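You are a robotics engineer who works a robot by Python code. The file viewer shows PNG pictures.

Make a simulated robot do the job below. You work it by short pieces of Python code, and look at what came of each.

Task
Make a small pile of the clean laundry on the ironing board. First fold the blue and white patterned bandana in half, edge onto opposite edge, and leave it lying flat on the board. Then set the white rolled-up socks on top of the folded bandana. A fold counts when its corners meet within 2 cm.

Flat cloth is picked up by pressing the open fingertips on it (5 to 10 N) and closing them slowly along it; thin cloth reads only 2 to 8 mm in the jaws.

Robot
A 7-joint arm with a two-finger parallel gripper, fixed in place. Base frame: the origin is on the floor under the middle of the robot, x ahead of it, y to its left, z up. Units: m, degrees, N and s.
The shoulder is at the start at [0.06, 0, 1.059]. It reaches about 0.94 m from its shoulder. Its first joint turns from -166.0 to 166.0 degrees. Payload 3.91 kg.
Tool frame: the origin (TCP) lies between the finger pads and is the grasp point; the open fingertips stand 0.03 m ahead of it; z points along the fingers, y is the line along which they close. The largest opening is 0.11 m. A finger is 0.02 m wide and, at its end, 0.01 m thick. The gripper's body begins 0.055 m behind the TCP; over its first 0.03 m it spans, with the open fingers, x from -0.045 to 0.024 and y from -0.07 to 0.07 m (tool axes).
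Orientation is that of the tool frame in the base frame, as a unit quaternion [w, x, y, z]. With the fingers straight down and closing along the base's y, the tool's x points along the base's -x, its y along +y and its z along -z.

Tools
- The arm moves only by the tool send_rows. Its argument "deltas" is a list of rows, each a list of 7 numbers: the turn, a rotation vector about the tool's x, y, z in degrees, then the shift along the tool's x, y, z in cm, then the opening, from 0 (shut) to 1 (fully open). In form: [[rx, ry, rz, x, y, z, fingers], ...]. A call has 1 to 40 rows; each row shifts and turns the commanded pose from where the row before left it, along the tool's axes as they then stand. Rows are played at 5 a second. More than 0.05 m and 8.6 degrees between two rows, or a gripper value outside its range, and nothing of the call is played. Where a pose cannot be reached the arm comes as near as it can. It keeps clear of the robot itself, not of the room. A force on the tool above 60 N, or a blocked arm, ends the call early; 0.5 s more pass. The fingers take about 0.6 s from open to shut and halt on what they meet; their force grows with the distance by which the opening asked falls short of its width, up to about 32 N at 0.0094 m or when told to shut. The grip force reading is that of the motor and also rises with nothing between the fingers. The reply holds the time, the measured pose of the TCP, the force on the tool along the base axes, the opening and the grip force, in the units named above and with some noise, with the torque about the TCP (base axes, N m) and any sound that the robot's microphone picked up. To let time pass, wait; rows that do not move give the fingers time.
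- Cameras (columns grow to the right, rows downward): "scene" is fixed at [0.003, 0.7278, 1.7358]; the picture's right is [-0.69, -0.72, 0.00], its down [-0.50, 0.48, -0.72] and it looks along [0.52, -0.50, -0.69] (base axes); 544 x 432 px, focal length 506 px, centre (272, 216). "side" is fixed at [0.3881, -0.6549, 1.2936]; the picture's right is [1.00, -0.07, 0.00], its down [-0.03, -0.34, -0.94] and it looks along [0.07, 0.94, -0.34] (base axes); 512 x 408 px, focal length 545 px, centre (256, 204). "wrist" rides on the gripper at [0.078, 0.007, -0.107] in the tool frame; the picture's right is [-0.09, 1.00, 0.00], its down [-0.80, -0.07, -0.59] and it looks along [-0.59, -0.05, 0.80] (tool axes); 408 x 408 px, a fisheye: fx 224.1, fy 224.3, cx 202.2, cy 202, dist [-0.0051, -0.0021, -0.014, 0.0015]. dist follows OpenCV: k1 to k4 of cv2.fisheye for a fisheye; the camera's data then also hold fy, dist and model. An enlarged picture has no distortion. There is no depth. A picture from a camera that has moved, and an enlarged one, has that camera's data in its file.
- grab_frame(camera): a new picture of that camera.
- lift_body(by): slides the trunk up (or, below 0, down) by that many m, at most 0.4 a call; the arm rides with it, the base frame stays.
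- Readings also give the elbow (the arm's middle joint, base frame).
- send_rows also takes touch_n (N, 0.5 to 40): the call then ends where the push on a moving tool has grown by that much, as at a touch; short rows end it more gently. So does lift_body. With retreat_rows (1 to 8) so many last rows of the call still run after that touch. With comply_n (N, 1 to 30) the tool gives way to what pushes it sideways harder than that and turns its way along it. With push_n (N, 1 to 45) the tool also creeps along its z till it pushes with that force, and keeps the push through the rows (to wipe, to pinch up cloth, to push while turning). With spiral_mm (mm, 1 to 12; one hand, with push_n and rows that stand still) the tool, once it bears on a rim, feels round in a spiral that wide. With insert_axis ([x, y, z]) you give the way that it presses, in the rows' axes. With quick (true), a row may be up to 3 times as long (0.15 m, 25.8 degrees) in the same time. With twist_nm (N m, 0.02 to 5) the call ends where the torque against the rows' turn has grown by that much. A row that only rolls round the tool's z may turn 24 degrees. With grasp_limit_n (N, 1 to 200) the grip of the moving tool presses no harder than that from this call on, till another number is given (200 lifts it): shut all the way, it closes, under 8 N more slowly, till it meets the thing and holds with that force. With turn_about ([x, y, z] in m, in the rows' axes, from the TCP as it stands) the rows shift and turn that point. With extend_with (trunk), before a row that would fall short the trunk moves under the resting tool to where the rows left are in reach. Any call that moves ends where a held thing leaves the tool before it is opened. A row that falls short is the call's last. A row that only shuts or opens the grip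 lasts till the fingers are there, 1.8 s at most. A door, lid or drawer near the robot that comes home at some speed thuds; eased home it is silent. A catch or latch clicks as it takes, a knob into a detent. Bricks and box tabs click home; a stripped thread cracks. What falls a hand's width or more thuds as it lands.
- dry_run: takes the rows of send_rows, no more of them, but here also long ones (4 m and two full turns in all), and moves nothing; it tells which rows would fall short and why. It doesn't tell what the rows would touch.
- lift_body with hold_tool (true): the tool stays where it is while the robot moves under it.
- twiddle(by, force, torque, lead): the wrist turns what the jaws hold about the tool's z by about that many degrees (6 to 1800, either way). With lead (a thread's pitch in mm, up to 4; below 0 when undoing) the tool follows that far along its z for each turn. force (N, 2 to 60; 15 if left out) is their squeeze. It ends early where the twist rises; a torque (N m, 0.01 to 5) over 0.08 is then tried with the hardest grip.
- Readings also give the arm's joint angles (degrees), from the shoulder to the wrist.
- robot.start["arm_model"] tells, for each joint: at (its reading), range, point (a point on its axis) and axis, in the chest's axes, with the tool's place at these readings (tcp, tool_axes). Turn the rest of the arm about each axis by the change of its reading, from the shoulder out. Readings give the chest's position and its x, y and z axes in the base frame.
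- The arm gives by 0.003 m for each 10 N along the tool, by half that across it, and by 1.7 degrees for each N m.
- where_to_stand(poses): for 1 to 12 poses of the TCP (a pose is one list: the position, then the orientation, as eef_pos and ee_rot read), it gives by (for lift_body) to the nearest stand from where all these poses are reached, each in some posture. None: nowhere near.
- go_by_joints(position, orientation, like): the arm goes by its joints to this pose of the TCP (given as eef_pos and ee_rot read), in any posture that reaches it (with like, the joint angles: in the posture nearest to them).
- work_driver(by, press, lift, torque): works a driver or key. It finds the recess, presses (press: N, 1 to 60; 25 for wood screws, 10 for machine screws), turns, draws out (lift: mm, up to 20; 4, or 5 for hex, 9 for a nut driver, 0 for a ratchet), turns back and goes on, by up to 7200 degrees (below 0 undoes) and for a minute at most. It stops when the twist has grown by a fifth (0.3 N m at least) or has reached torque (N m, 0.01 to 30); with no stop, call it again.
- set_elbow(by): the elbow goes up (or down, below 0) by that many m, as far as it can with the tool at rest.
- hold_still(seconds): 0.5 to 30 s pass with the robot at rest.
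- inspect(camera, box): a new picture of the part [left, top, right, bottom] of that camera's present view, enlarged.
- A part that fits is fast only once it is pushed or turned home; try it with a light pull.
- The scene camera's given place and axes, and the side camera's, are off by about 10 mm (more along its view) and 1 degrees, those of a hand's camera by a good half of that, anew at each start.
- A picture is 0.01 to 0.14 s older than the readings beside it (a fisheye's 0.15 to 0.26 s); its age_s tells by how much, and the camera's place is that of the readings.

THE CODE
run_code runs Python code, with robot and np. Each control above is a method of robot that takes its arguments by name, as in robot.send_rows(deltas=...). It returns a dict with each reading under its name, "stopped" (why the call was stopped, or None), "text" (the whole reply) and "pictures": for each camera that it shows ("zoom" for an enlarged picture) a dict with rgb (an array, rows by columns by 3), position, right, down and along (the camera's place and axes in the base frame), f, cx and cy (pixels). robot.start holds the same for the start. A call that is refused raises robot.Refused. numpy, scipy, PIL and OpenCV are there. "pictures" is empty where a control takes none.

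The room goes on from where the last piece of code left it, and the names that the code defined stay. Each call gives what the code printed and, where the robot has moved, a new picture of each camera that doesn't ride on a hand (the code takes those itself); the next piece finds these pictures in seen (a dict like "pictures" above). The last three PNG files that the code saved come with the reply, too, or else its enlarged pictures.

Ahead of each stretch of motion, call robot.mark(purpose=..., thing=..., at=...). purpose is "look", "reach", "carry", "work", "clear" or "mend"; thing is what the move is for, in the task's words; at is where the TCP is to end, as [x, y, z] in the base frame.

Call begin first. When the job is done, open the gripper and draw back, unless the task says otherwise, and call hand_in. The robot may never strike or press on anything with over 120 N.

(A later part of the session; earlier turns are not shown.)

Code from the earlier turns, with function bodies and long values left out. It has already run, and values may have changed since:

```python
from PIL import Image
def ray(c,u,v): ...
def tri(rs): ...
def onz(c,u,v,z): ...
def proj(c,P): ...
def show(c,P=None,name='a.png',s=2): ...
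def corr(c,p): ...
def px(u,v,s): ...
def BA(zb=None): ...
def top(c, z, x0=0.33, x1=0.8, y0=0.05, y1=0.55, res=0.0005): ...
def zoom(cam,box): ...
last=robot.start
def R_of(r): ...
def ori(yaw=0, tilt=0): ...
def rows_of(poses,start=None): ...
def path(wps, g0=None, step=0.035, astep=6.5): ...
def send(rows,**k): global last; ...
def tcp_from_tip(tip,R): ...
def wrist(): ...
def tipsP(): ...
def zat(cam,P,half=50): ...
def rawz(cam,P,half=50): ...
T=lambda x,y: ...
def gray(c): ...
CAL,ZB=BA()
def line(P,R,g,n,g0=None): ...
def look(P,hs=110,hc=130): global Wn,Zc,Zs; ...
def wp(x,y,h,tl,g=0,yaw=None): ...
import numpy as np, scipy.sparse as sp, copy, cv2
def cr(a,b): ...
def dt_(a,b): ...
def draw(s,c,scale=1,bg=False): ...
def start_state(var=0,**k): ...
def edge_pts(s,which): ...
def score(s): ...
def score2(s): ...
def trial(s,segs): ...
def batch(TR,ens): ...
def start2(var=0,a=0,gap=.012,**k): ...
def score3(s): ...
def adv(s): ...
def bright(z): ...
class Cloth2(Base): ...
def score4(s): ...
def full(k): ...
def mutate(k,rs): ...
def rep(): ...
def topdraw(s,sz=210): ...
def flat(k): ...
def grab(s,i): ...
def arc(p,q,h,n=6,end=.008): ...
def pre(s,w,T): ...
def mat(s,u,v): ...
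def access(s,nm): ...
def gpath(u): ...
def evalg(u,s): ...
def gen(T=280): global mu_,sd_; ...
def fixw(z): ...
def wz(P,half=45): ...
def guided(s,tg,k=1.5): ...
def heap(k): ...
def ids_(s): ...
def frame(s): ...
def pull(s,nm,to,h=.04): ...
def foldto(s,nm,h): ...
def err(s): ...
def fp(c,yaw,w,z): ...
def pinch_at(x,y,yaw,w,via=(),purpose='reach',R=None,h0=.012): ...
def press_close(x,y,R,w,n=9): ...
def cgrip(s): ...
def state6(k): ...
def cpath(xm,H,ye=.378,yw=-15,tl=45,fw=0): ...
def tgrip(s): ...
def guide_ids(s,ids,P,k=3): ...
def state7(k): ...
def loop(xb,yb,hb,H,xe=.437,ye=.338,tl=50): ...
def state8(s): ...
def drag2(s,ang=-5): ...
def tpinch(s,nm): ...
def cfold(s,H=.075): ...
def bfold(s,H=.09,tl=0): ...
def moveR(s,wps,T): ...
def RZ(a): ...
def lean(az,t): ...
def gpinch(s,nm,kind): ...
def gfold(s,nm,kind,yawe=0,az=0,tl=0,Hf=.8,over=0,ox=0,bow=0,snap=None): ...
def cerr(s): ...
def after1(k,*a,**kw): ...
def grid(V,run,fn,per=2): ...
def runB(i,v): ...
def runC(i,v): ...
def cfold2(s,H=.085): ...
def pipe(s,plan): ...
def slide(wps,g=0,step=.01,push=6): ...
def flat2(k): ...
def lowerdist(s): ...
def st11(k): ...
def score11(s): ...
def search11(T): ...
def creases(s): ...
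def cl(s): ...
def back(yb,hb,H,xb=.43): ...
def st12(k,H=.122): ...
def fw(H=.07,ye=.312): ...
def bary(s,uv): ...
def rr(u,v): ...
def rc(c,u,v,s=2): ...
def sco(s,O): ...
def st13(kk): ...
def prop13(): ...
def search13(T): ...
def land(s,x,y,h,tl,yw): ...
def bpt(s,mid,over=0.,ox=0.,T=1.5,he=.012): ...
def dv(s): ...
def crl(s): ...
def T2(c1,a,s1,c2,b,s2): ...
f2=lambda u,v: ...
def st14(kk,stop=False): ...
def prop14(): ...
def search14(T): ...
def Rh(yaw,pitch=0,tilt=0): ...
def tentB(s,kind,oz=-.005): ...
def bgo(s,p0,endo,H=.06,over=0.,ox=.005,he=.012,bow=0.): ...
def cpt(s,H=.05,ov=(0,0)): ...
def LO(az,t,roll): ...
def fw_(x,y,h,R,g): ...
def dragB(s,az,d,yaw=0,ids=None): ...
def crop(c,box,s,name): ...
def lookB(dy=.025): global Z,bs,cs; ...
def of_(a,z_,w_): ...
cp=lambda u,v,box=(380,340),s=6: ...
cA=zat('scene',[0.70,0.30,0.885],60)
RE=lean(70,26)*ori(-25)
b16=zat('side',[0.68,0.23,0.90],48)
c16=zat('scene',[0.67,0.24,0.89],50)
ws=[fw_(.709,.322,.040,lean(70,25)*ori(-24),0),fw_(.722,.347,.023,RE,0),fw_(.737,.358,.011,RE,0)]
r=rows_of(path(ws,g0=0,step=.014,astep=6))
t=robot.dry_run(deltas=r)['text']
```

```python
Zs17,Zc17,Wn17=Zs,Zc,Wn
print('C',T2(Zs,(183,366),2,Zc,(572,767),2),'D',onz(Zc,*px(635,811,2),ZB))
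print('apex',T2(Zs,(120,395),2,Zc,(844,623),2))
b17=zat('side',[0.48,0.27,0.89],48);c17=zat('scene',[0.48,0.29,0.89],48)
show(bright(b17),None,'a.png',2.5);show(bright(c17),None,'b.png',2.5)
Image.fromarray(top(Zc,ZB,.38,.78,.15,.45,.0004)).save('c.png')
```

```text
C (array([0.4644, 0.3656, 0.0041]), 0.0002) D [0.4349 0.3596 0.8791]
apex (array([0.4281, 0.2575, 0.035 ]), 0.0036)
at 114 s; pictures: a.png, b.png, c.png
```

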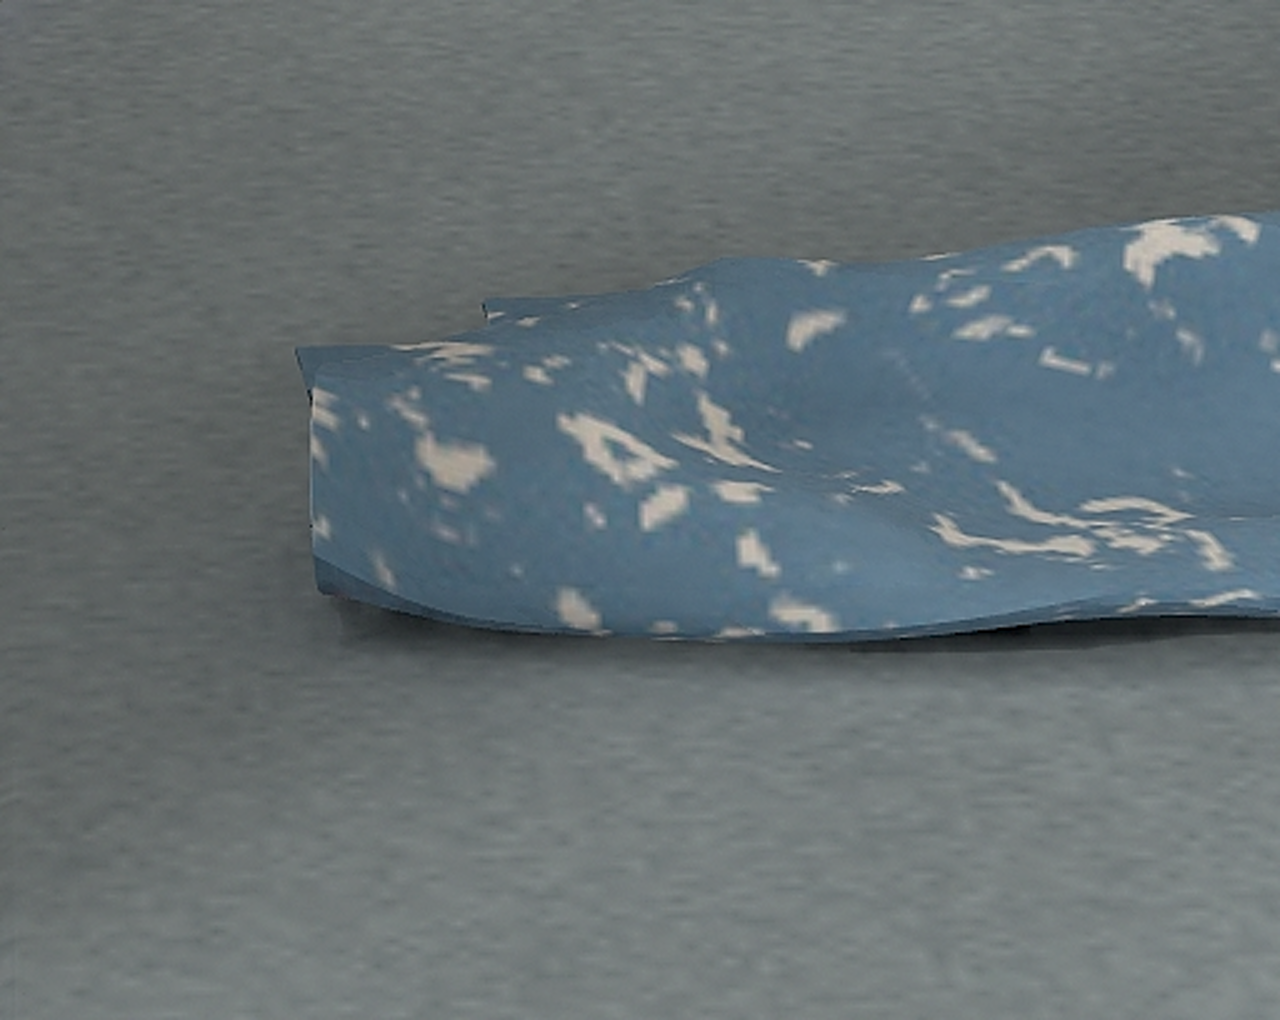

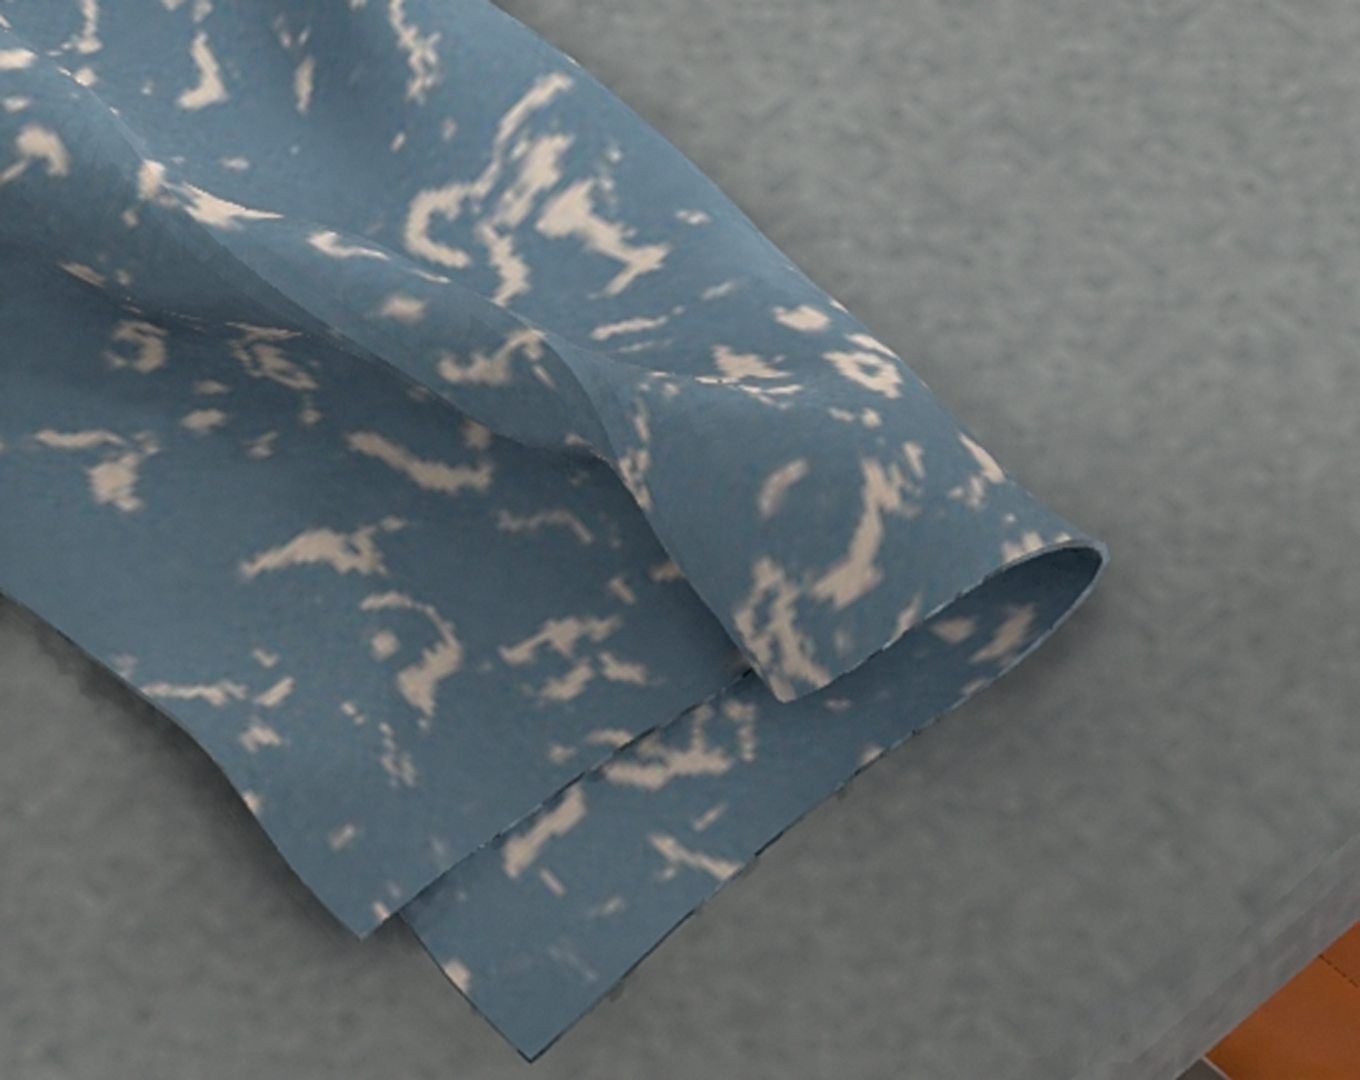

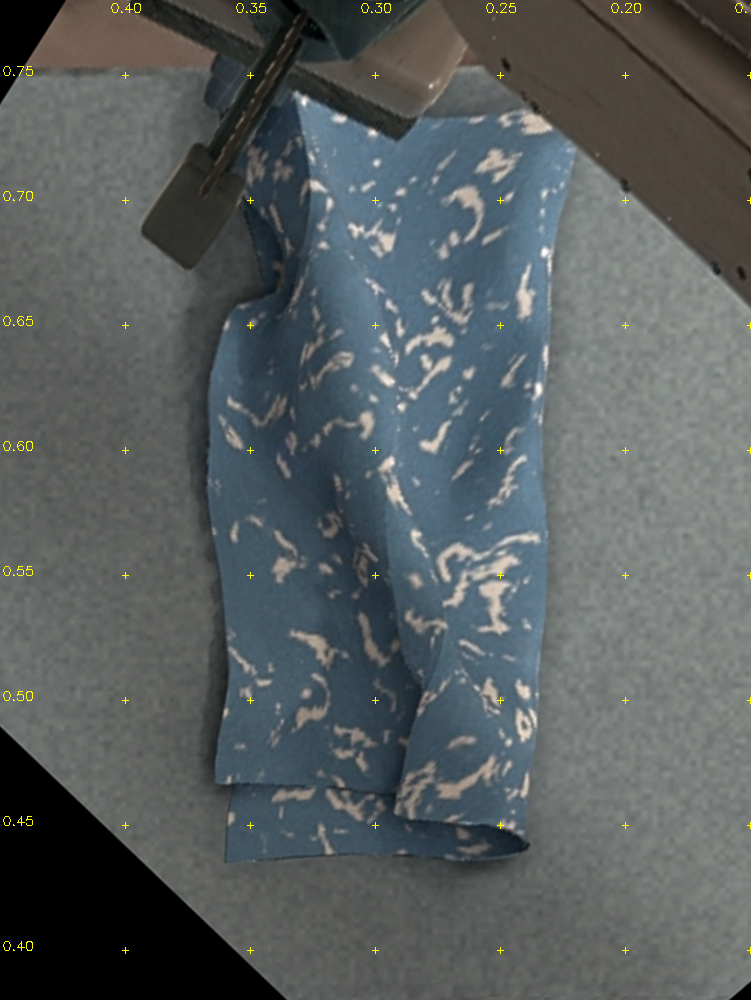

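```python
a17=wz([0.715,0.335,0.89],50);show(bright(a17),None,'a.png',2.5)
for n,a,b in[('fin',(563,347),(397,465)),('blob',(514,368),(441,487)),('blob2',(428,345),(503,492)),('hook',(667,402),(352,377)),('C',(690,458),(403,322)),('Ch',(405,440),(600,505)),('ring',(228,415),(758,557)),('bl',(172,420),(798,588)),('spot',(297,375),(595,532))]:
    print(n,T2(Zs,a,2,Zc,b,2))
for n,a,b in[('ring',(615,450),(865,372)),('blob',(455,460),(980,455)),('spot',(815,328),(402,307)),('blob2',(1160,245),(215,205)),('Ch',(1130,505),(420,225)),('foot',(950,535),(645,262)),('crest',(722,258),(545,337)),('cl',(440,348),(850,580)),('edge',(312,392),(905,630))]:
    print(n,T2(b17,a,2.5,c17,b,2.5))
b18=zat('side',[0.66,0.29,0.90],50);c18=zat('scene',[0.65,0.30,0.89],50)
show(bright(b18),None,'b.png',2.5);show(bright(c18),None,'c.png',2.5)
```

```text
fin (array([0.6214, 0.327 , 0.022 ]), 0.0031)
blob (array([0.6005, 0.3194, 0.0172]), 0.0013)
blob2 (array([0.5648, 0.3114, 0.0339]), 0.0023)
hook (array([0.6706, 0.3068, 0.0101]), 0.0071)
C (array([0.6764, 0.2692, 0.0052]), 0.0138)
Ch (array([0.5496, 0.2733, 0.0076]), 0.0018)
ring (array([0.4742, 0.2554, 0.0278]), 0.0004)
bl (array([0.4522, 0.2543, 0.0269]), 0.0007)
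spot (array([0.5152, 0.2981, 0.0317]), 0.0103)
ring (array([0.4745, 0.256 , 0.0263]), 0.0003)
blob (array([0.4522, 0.2544, 0.0262]), 0.0002)
spot (array([0.5163, 0.301 , 0.0305]), 0.0103)
blob2 (array([0.5593, 0.3086, 0.0339]), 0.0008)
Ch (array([0.5511, 0.2755, 0.0078]), 0.0015)
foot (array([0.5215, 0.2571, 0.0114]), 0.0)
crest (array([0.4974, 0.2943, 0.0415]), 0.0049)
cl (array([0.4502, 0.285 , 0.0292]), 0.0021)
edge (array([0.4358, 0.2839, 0.0254]), 0.0021)
at 114 s; pictures: a.png, b.png, c.png
```

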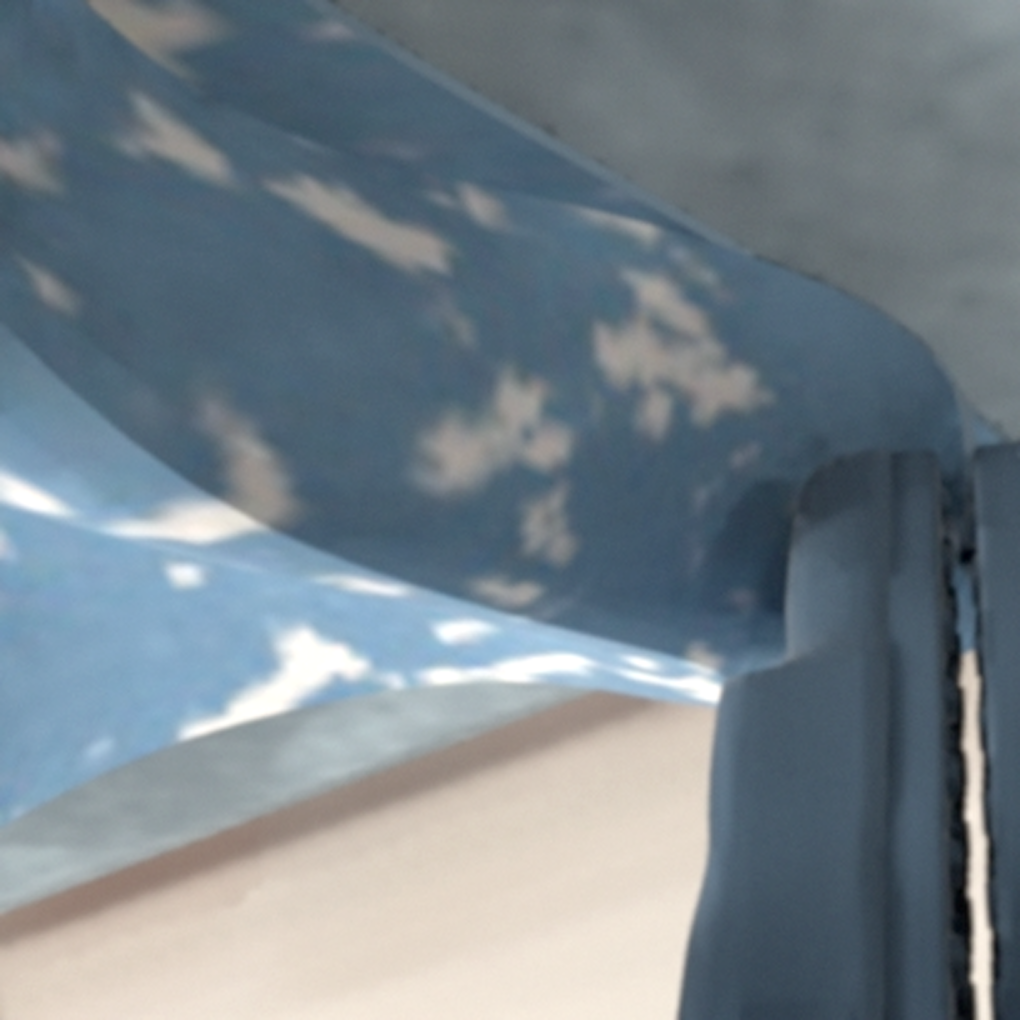

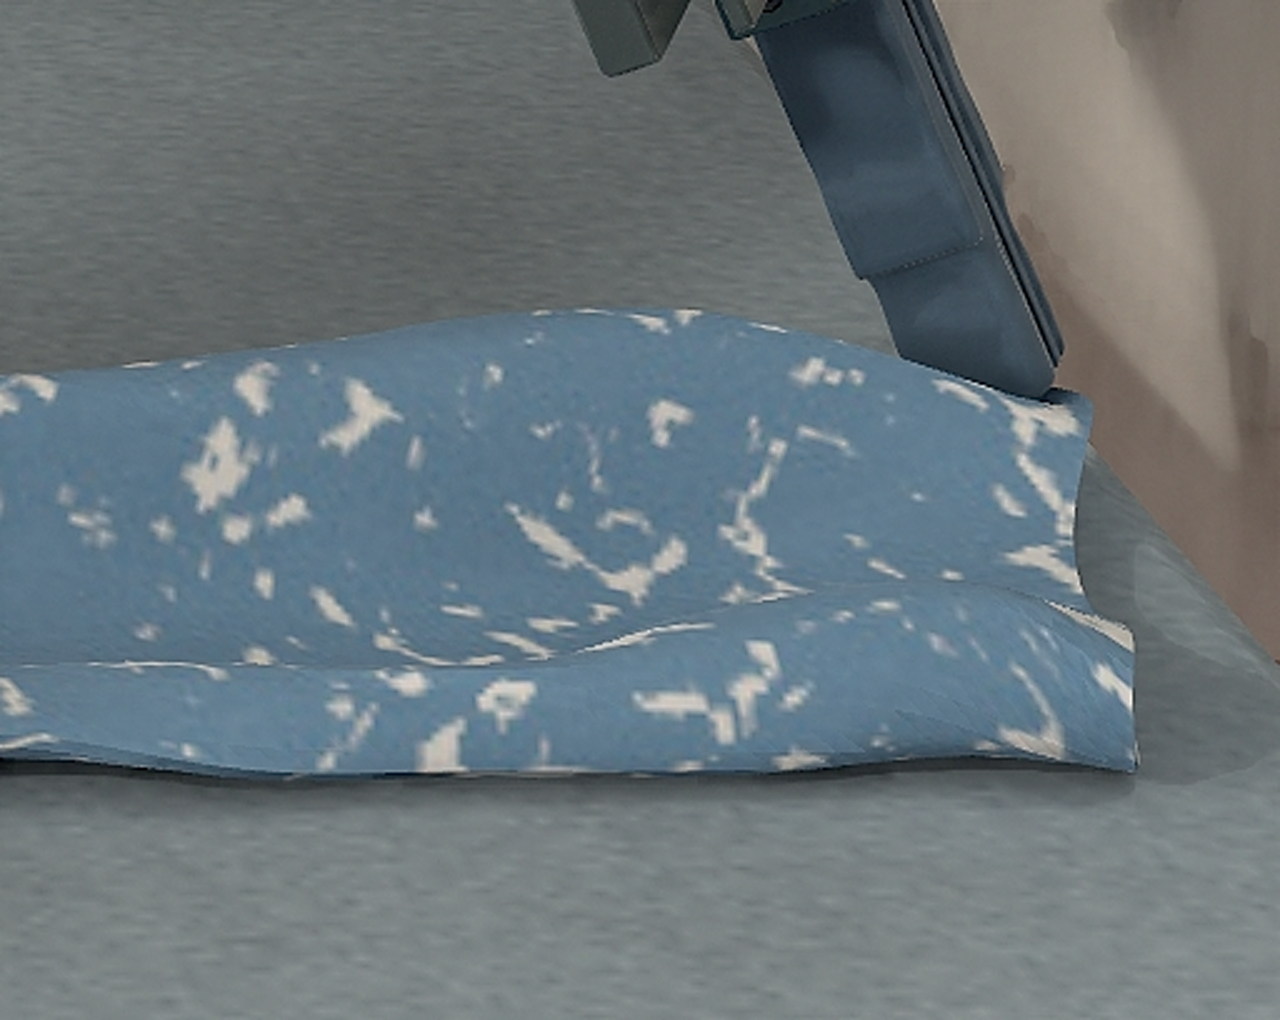

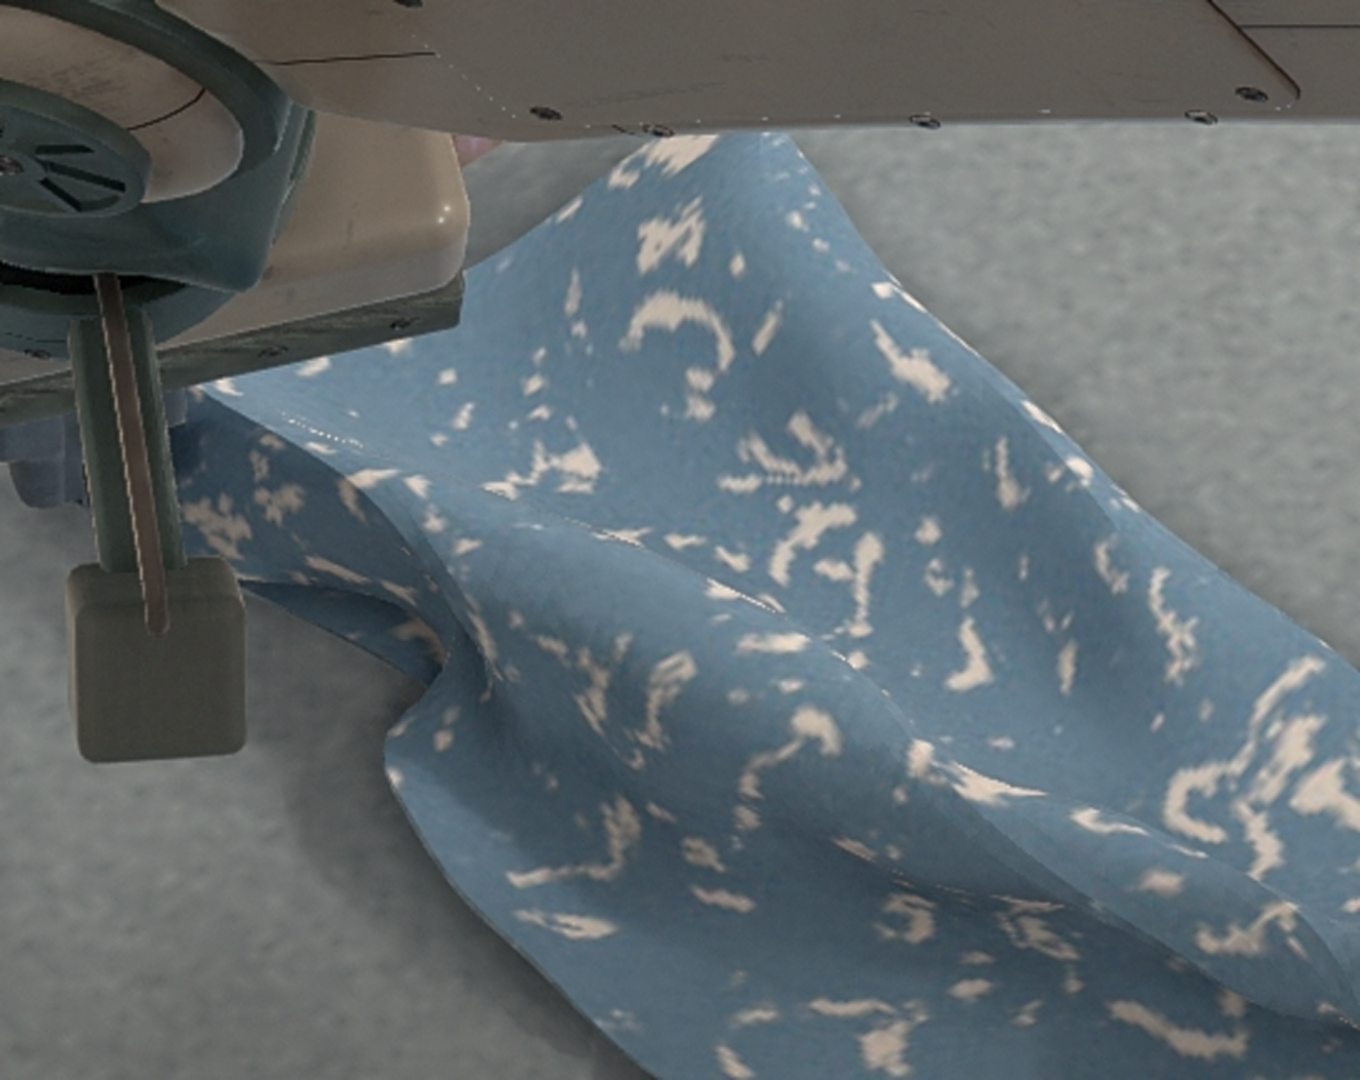

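```python
P,R=np.array(last['eef_pos']),R_of(last)
RS=ori(-104,4)
robot.mark(purpose='clear',thing='blue and white patterned bandana',at=[float(v) for v in P+[-.01,.005,.05]])
P1=P+R.apply([0,.005,0])
ws=[(P1+[-.006,.003,.035],R,.2),fw_(.66,.345,.085,lean(70,14)*ori(-50),.5),fw_(.525,.30,.065,RS,1)]
r0=rows_of([(P+R.apply([0,.002,0]),R,.06),(P1,R,.13)])
sv=dict(last);last=dict(last,eef_pos=P1.tolist());r=r0+rows_of(path(ws,g0=.13,step=.025,astep=7.5));last=sv
t=robot.dry_run(deltas=r)['text'];print(len(r),t);assert 'every row' in t
send(r)
def lookAll():
    look([0.585,0.28,0.89],100,95);show(bright(Zs),None,'b.png',2.5);show(bright(Zc),None,'c.png',2.5)
lookAll()
```

```text
17 every row is in reach
{'stopped': None, 'clock': 117.9, 'eef_pos': [0.5269, 0.2979, 0.9732], 'ee_rot': [-0.026, 0.789, 0.613, -0.019], 'force': [0.5, -0.2, 0.5], 'wrist_torque': [-0.01, -0.01, 0.02], 'grip_width': 0.1074, 'finger_force': 0.1}
at 118 s; pictures: scene, side, a.png, b.png, c.png
```

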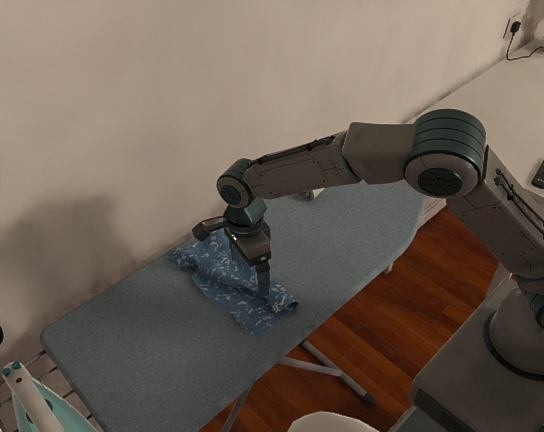

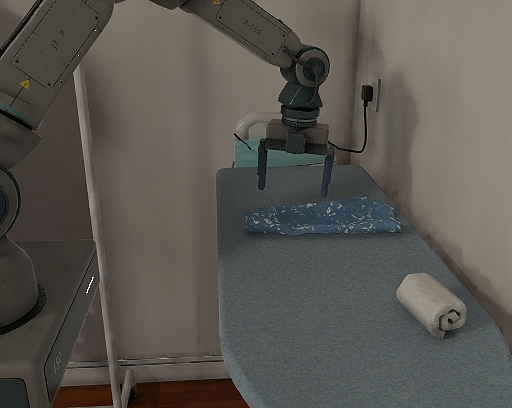

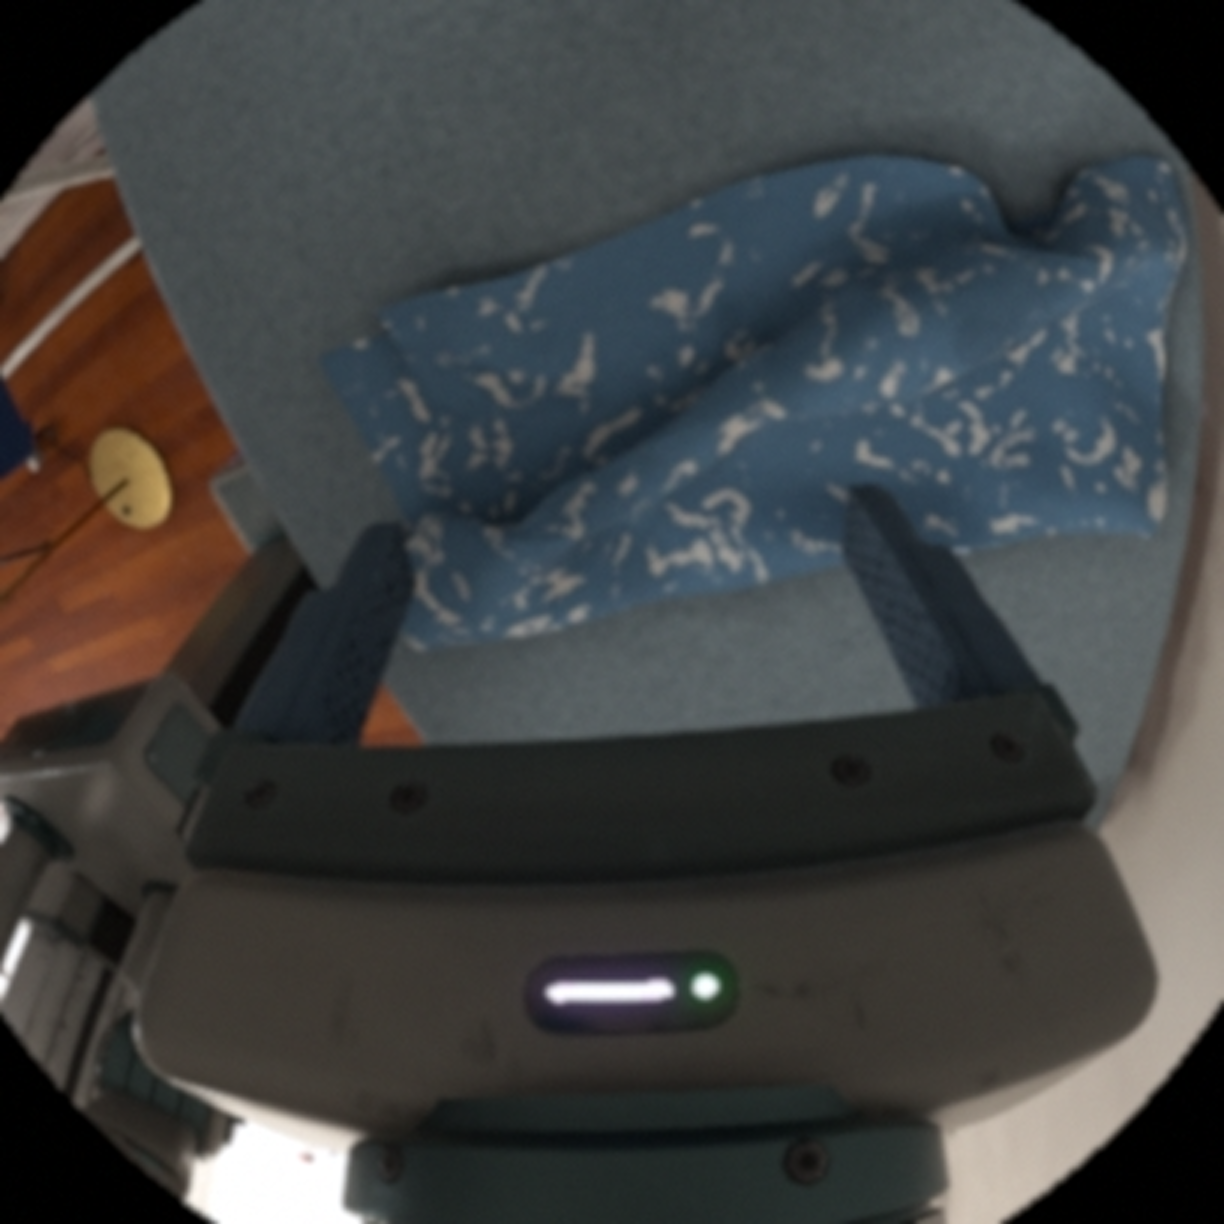

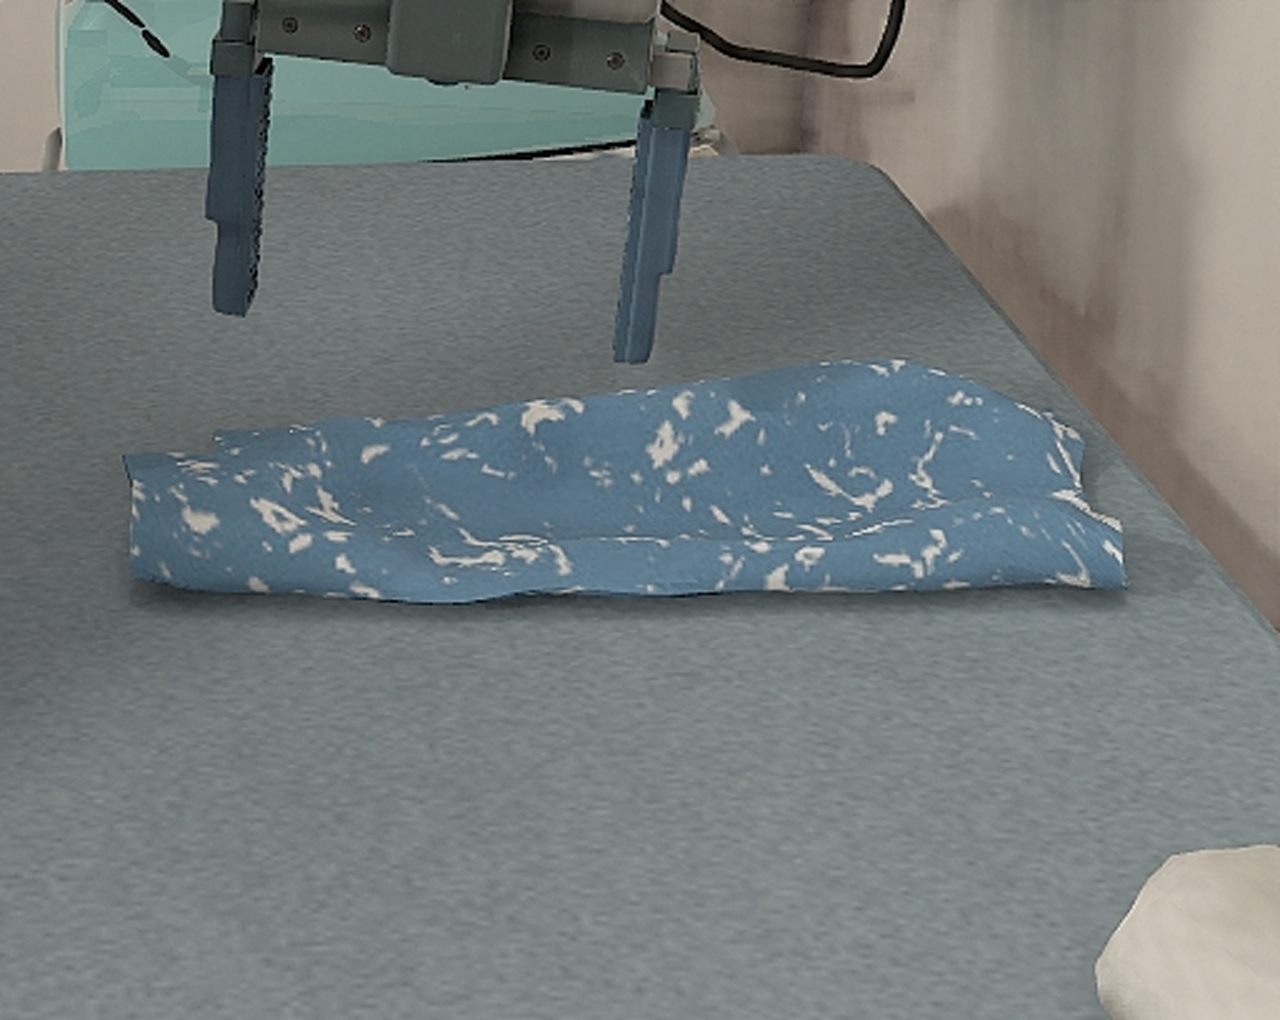

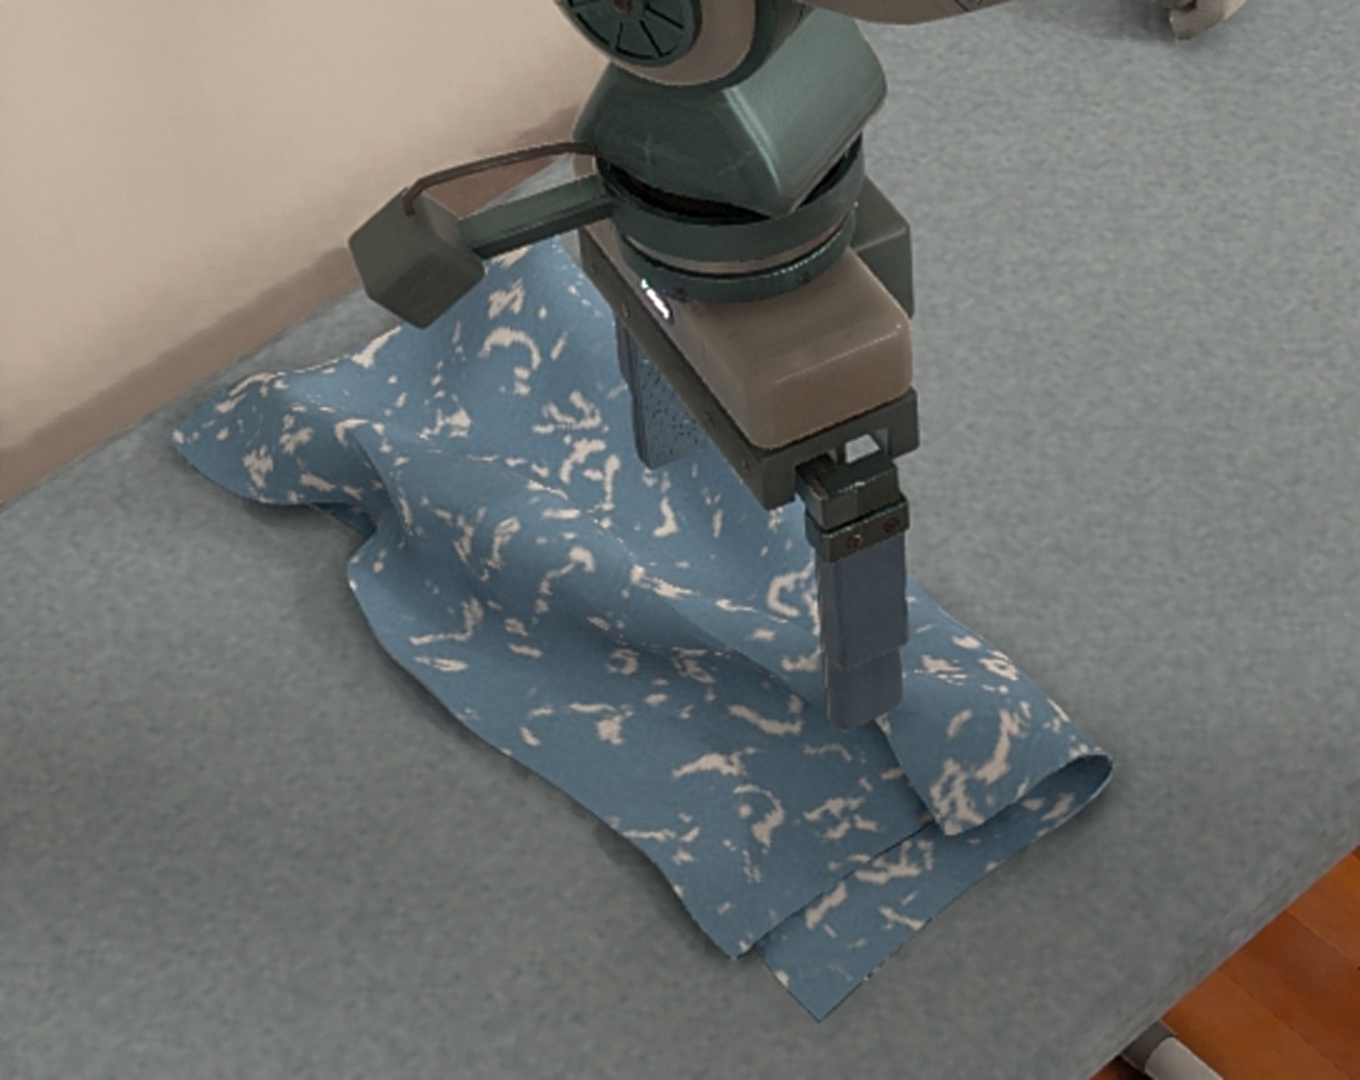

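```python
def hmap(cams,x0=.40,x1=.77,y0=.17,y1=.41,res=.001,hs=np.arange(-.002,.05,.001),sg=5):
    xs=np.arange(x1,x0,-res);ys=np.arange(y1,y0,-res);X,Y=np.meshgrid(xs,ys,indexing='ij');S=[]
    def ft(c): 
        a=c['rgb'].astype(np.float32);return a[...,0]/(a.sum(2)+10)
    F=[ft(c) for c in cams];bl=lambda a:cv2.GaussianBlur(a,(0,0),sg)
    for h in hs:
        I=[]
        for c,f in zip(cams,F):
            uv=proj(c,np.stack([X.ravel(),Y.ravel(),np.full(X.size,ZB+h)],1)).astype(np.float32)
            a=cv2.GaussianBlur(cv2.remap(f,uv[:,0].reshape(X.shape),uv[:,1].reshape(X.shape),cv2.INTER_LINEAR),(0,0),.8);I.append(a-bl(a))
        S.append(sum(np.maximum(0,bl(I[i]*I[j])/np.sqrt((bl(I[i]**2)+2e-5)*(bl(I[j]**2)+2e-5)))**2 for i in range(len(I)) for j in range(i)))
    S=np.array(S);S=np.array([cv2.GaussianBlur(a,(0,0),3) for a in S]);return xs,ys,hs[S.argmax(0)],S.max(0)
def hprint(m,th=.2):
    xs,ys,H,Q=m;print('x\\y  '+' '.join('%3d'%round(y*1000) for y in ys[10::10]))
    for i in range(20,len(xs),20): print('%.2f '%xs[i]+' '.join(('%3d'%round(H[i,j]*1000) if Q[i,j]>th else '  .') for j in range(10,len(ys),10)))
hprint(hmap([Wn,Zc,Zs]))
print('B',T2(Zc,(166,433),2.5,Wn,(1172,160),3),onz(Zc,*px(166,433,2.5),ZB+.003),'C',T2(Zc,(735,962),2.5,Wn,(378,310),3))
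print(np.round(np.array(tipsP()),4))
```

```text
x\y  400 390 380 370 360 350 340 330 320 310 300 290 280 270 260 250 240 230 220 210 200 190 180
0.75   5   2   4   4   6   8   8   9   7   7   6   5   2   .   9   .   1   5   9   9   8  35  49
0.73  25  26  24  28  30  31  31  28  27  26   3   2   2  -2  -2  31  31  29  28   .  45  39  47
0.71  46  49  49  49  49  49  49  47  46  44   3   3   9  12  49  49  49  47   .   .   .   .   .
0.69   .   .   .   .   .   .   0  -1   .  37   3  46  48  13  14   .  28   .   .   .   .   .   .
0.67   .   .   .   .   .   .   .  34   .  24   3   4  33  34  47  48   .   8   .   .   .   .   .
0.65   .   .   .   .  26  30  30   .   .   .   .  46  48  39  39  40   4   2   .  38  29   .   .
0.63   .   .   .  -1  -2   .   .  33  34   8   .  -2  15  12  25   .   3   8   8   .  46   .  31
0.61   .   .   .   1   1   1   9  40  34  34  15  20  18  14   .  12   3   .   .   .   .   .   .
0.59   .   .   .  13   3   .   0  31  35  35   .  27  10  15   .   .   .   .   .   .   .   .   .
0.57   .   .   .  -1   1   1   2   2   8  34  34   .   .  16  19  19   .   4   .   .   .   .   .
0.55   .   .   .  -2  -2   0   0   1   7  33  34   .   6  12  13   .   .  17   .   .   .   .   .
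0.53   .   .   .   8   0   1   6   6   6   6  36  18  -2   8   8   8   2   3   3   .   .   .   .
0.51   .   .   .   9   5   5   6   7   7   7  35  26  28  11  23   .  12   3   .   .   .   .   .
0.49   .   .   .   7   7   8   8   7   6   4   4   5  -1  24  23  24   8   .   .   .   .   .   .
0.47   .   .   5   5   5  33  32   1   4   4   4  33  35  15   2  27   .   .   .   .   .   .   .
0.45   .   .   .   0   1   1   2   3   3   2   1   9  33  34  33  26   .   .   .   .   .   .   .
0.43   .   .   .   .   0   1   1   2   3   2   3   8   8   4   3   9   9   .   .   .   .   .   .
0.41   .   .   .  38  38   .   .   .   .   .   .   .   .   .   .   .   .   .   .   .   .   .   .
B (array([ 0.7532,  0.3587, -0.0134]), 0.0) [0.7392 0.3655 0.8821] C (array([0.464 , 0.3662, 0.0034]), 0.0008)
[[0.461  0.3045 0.9473]
 [0.4659 0.3238 0.9474]
 [0.4706 0.302  0.9467]
 [0.4756 0.3214 0.9467]
 [0.5745 0.2755 0.9398]
 [0.5794 0.2949 0.9398]
 [0.5842 0.273  0.9391]
 [0.5891 0.2924 0.9392]]
at 118 s; pictures: none, as the robot has not moved
```

```python
RS2=ori(-101,2)
robot.mark(purpose='mend',thing='blue and white patterned bandana',at=[float(v) for v in fw_(.507,.253,.008,RS2,1)[0]])
ws=[fw_(.52,.30,.04,RS,.9),fw_(.52,.299,.0125,RS,.9)]
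send(rows_of(path(ws,g0=1,step=.02)))
print(np.round(np.array(tipsP())[[0,3,4,7]],4))
ws=[fw_(.516,.285,.0105,ori(-103,3.3),.93),fw_(.507,.253,.0085,RS2,1)]
send(rows_of(path(ws,g0=.9,step=.007)))
print(np.round(np.array(tipsP())[[0,3,4,7]],4))
lookAll()
```

```text
{'stopped': None, 'clock': 119.2, 'eef_pos': [0.5212, 0.2988, 0.9214], 'ee_rot': [-0.024, 0.788, 0.615, -0.021], 'force': [0.1, 0.3, -0.4], 'wrist_torque': [0.0, 0.0, -0.01], 'grip_width': 0.0994, 'finger_force': 0.1}
[[0.4591 0.3039 0.8953]
 [0.4736 0.3209 0.8946]
 [0.565  0.2774 0.8883]
 [0.5795 0.2944 0.8876]]
{'stopped': None, 'clock': 121.4, 'eef_pos': [0.5088, 0.254, 0.9199], 'ee_rot': [-0.017, 0.771, 0.637, -0.015], 'force': [0.2, 0.3, 0.1], 'wrist_torque': [0.0, -0.01, -0.02], 'grip_width': 0.1083, 'finger_force': 0.0}
[[0.4426 0.2565 0.8929]
 [0.4562 0.2742 0.8924]
 [0.5587 0.2342 0.8875]
 [0.5723 0.2519 0.887 ]]
at 122 s; pictures: scene, side, a.png, b.png, c.png
```

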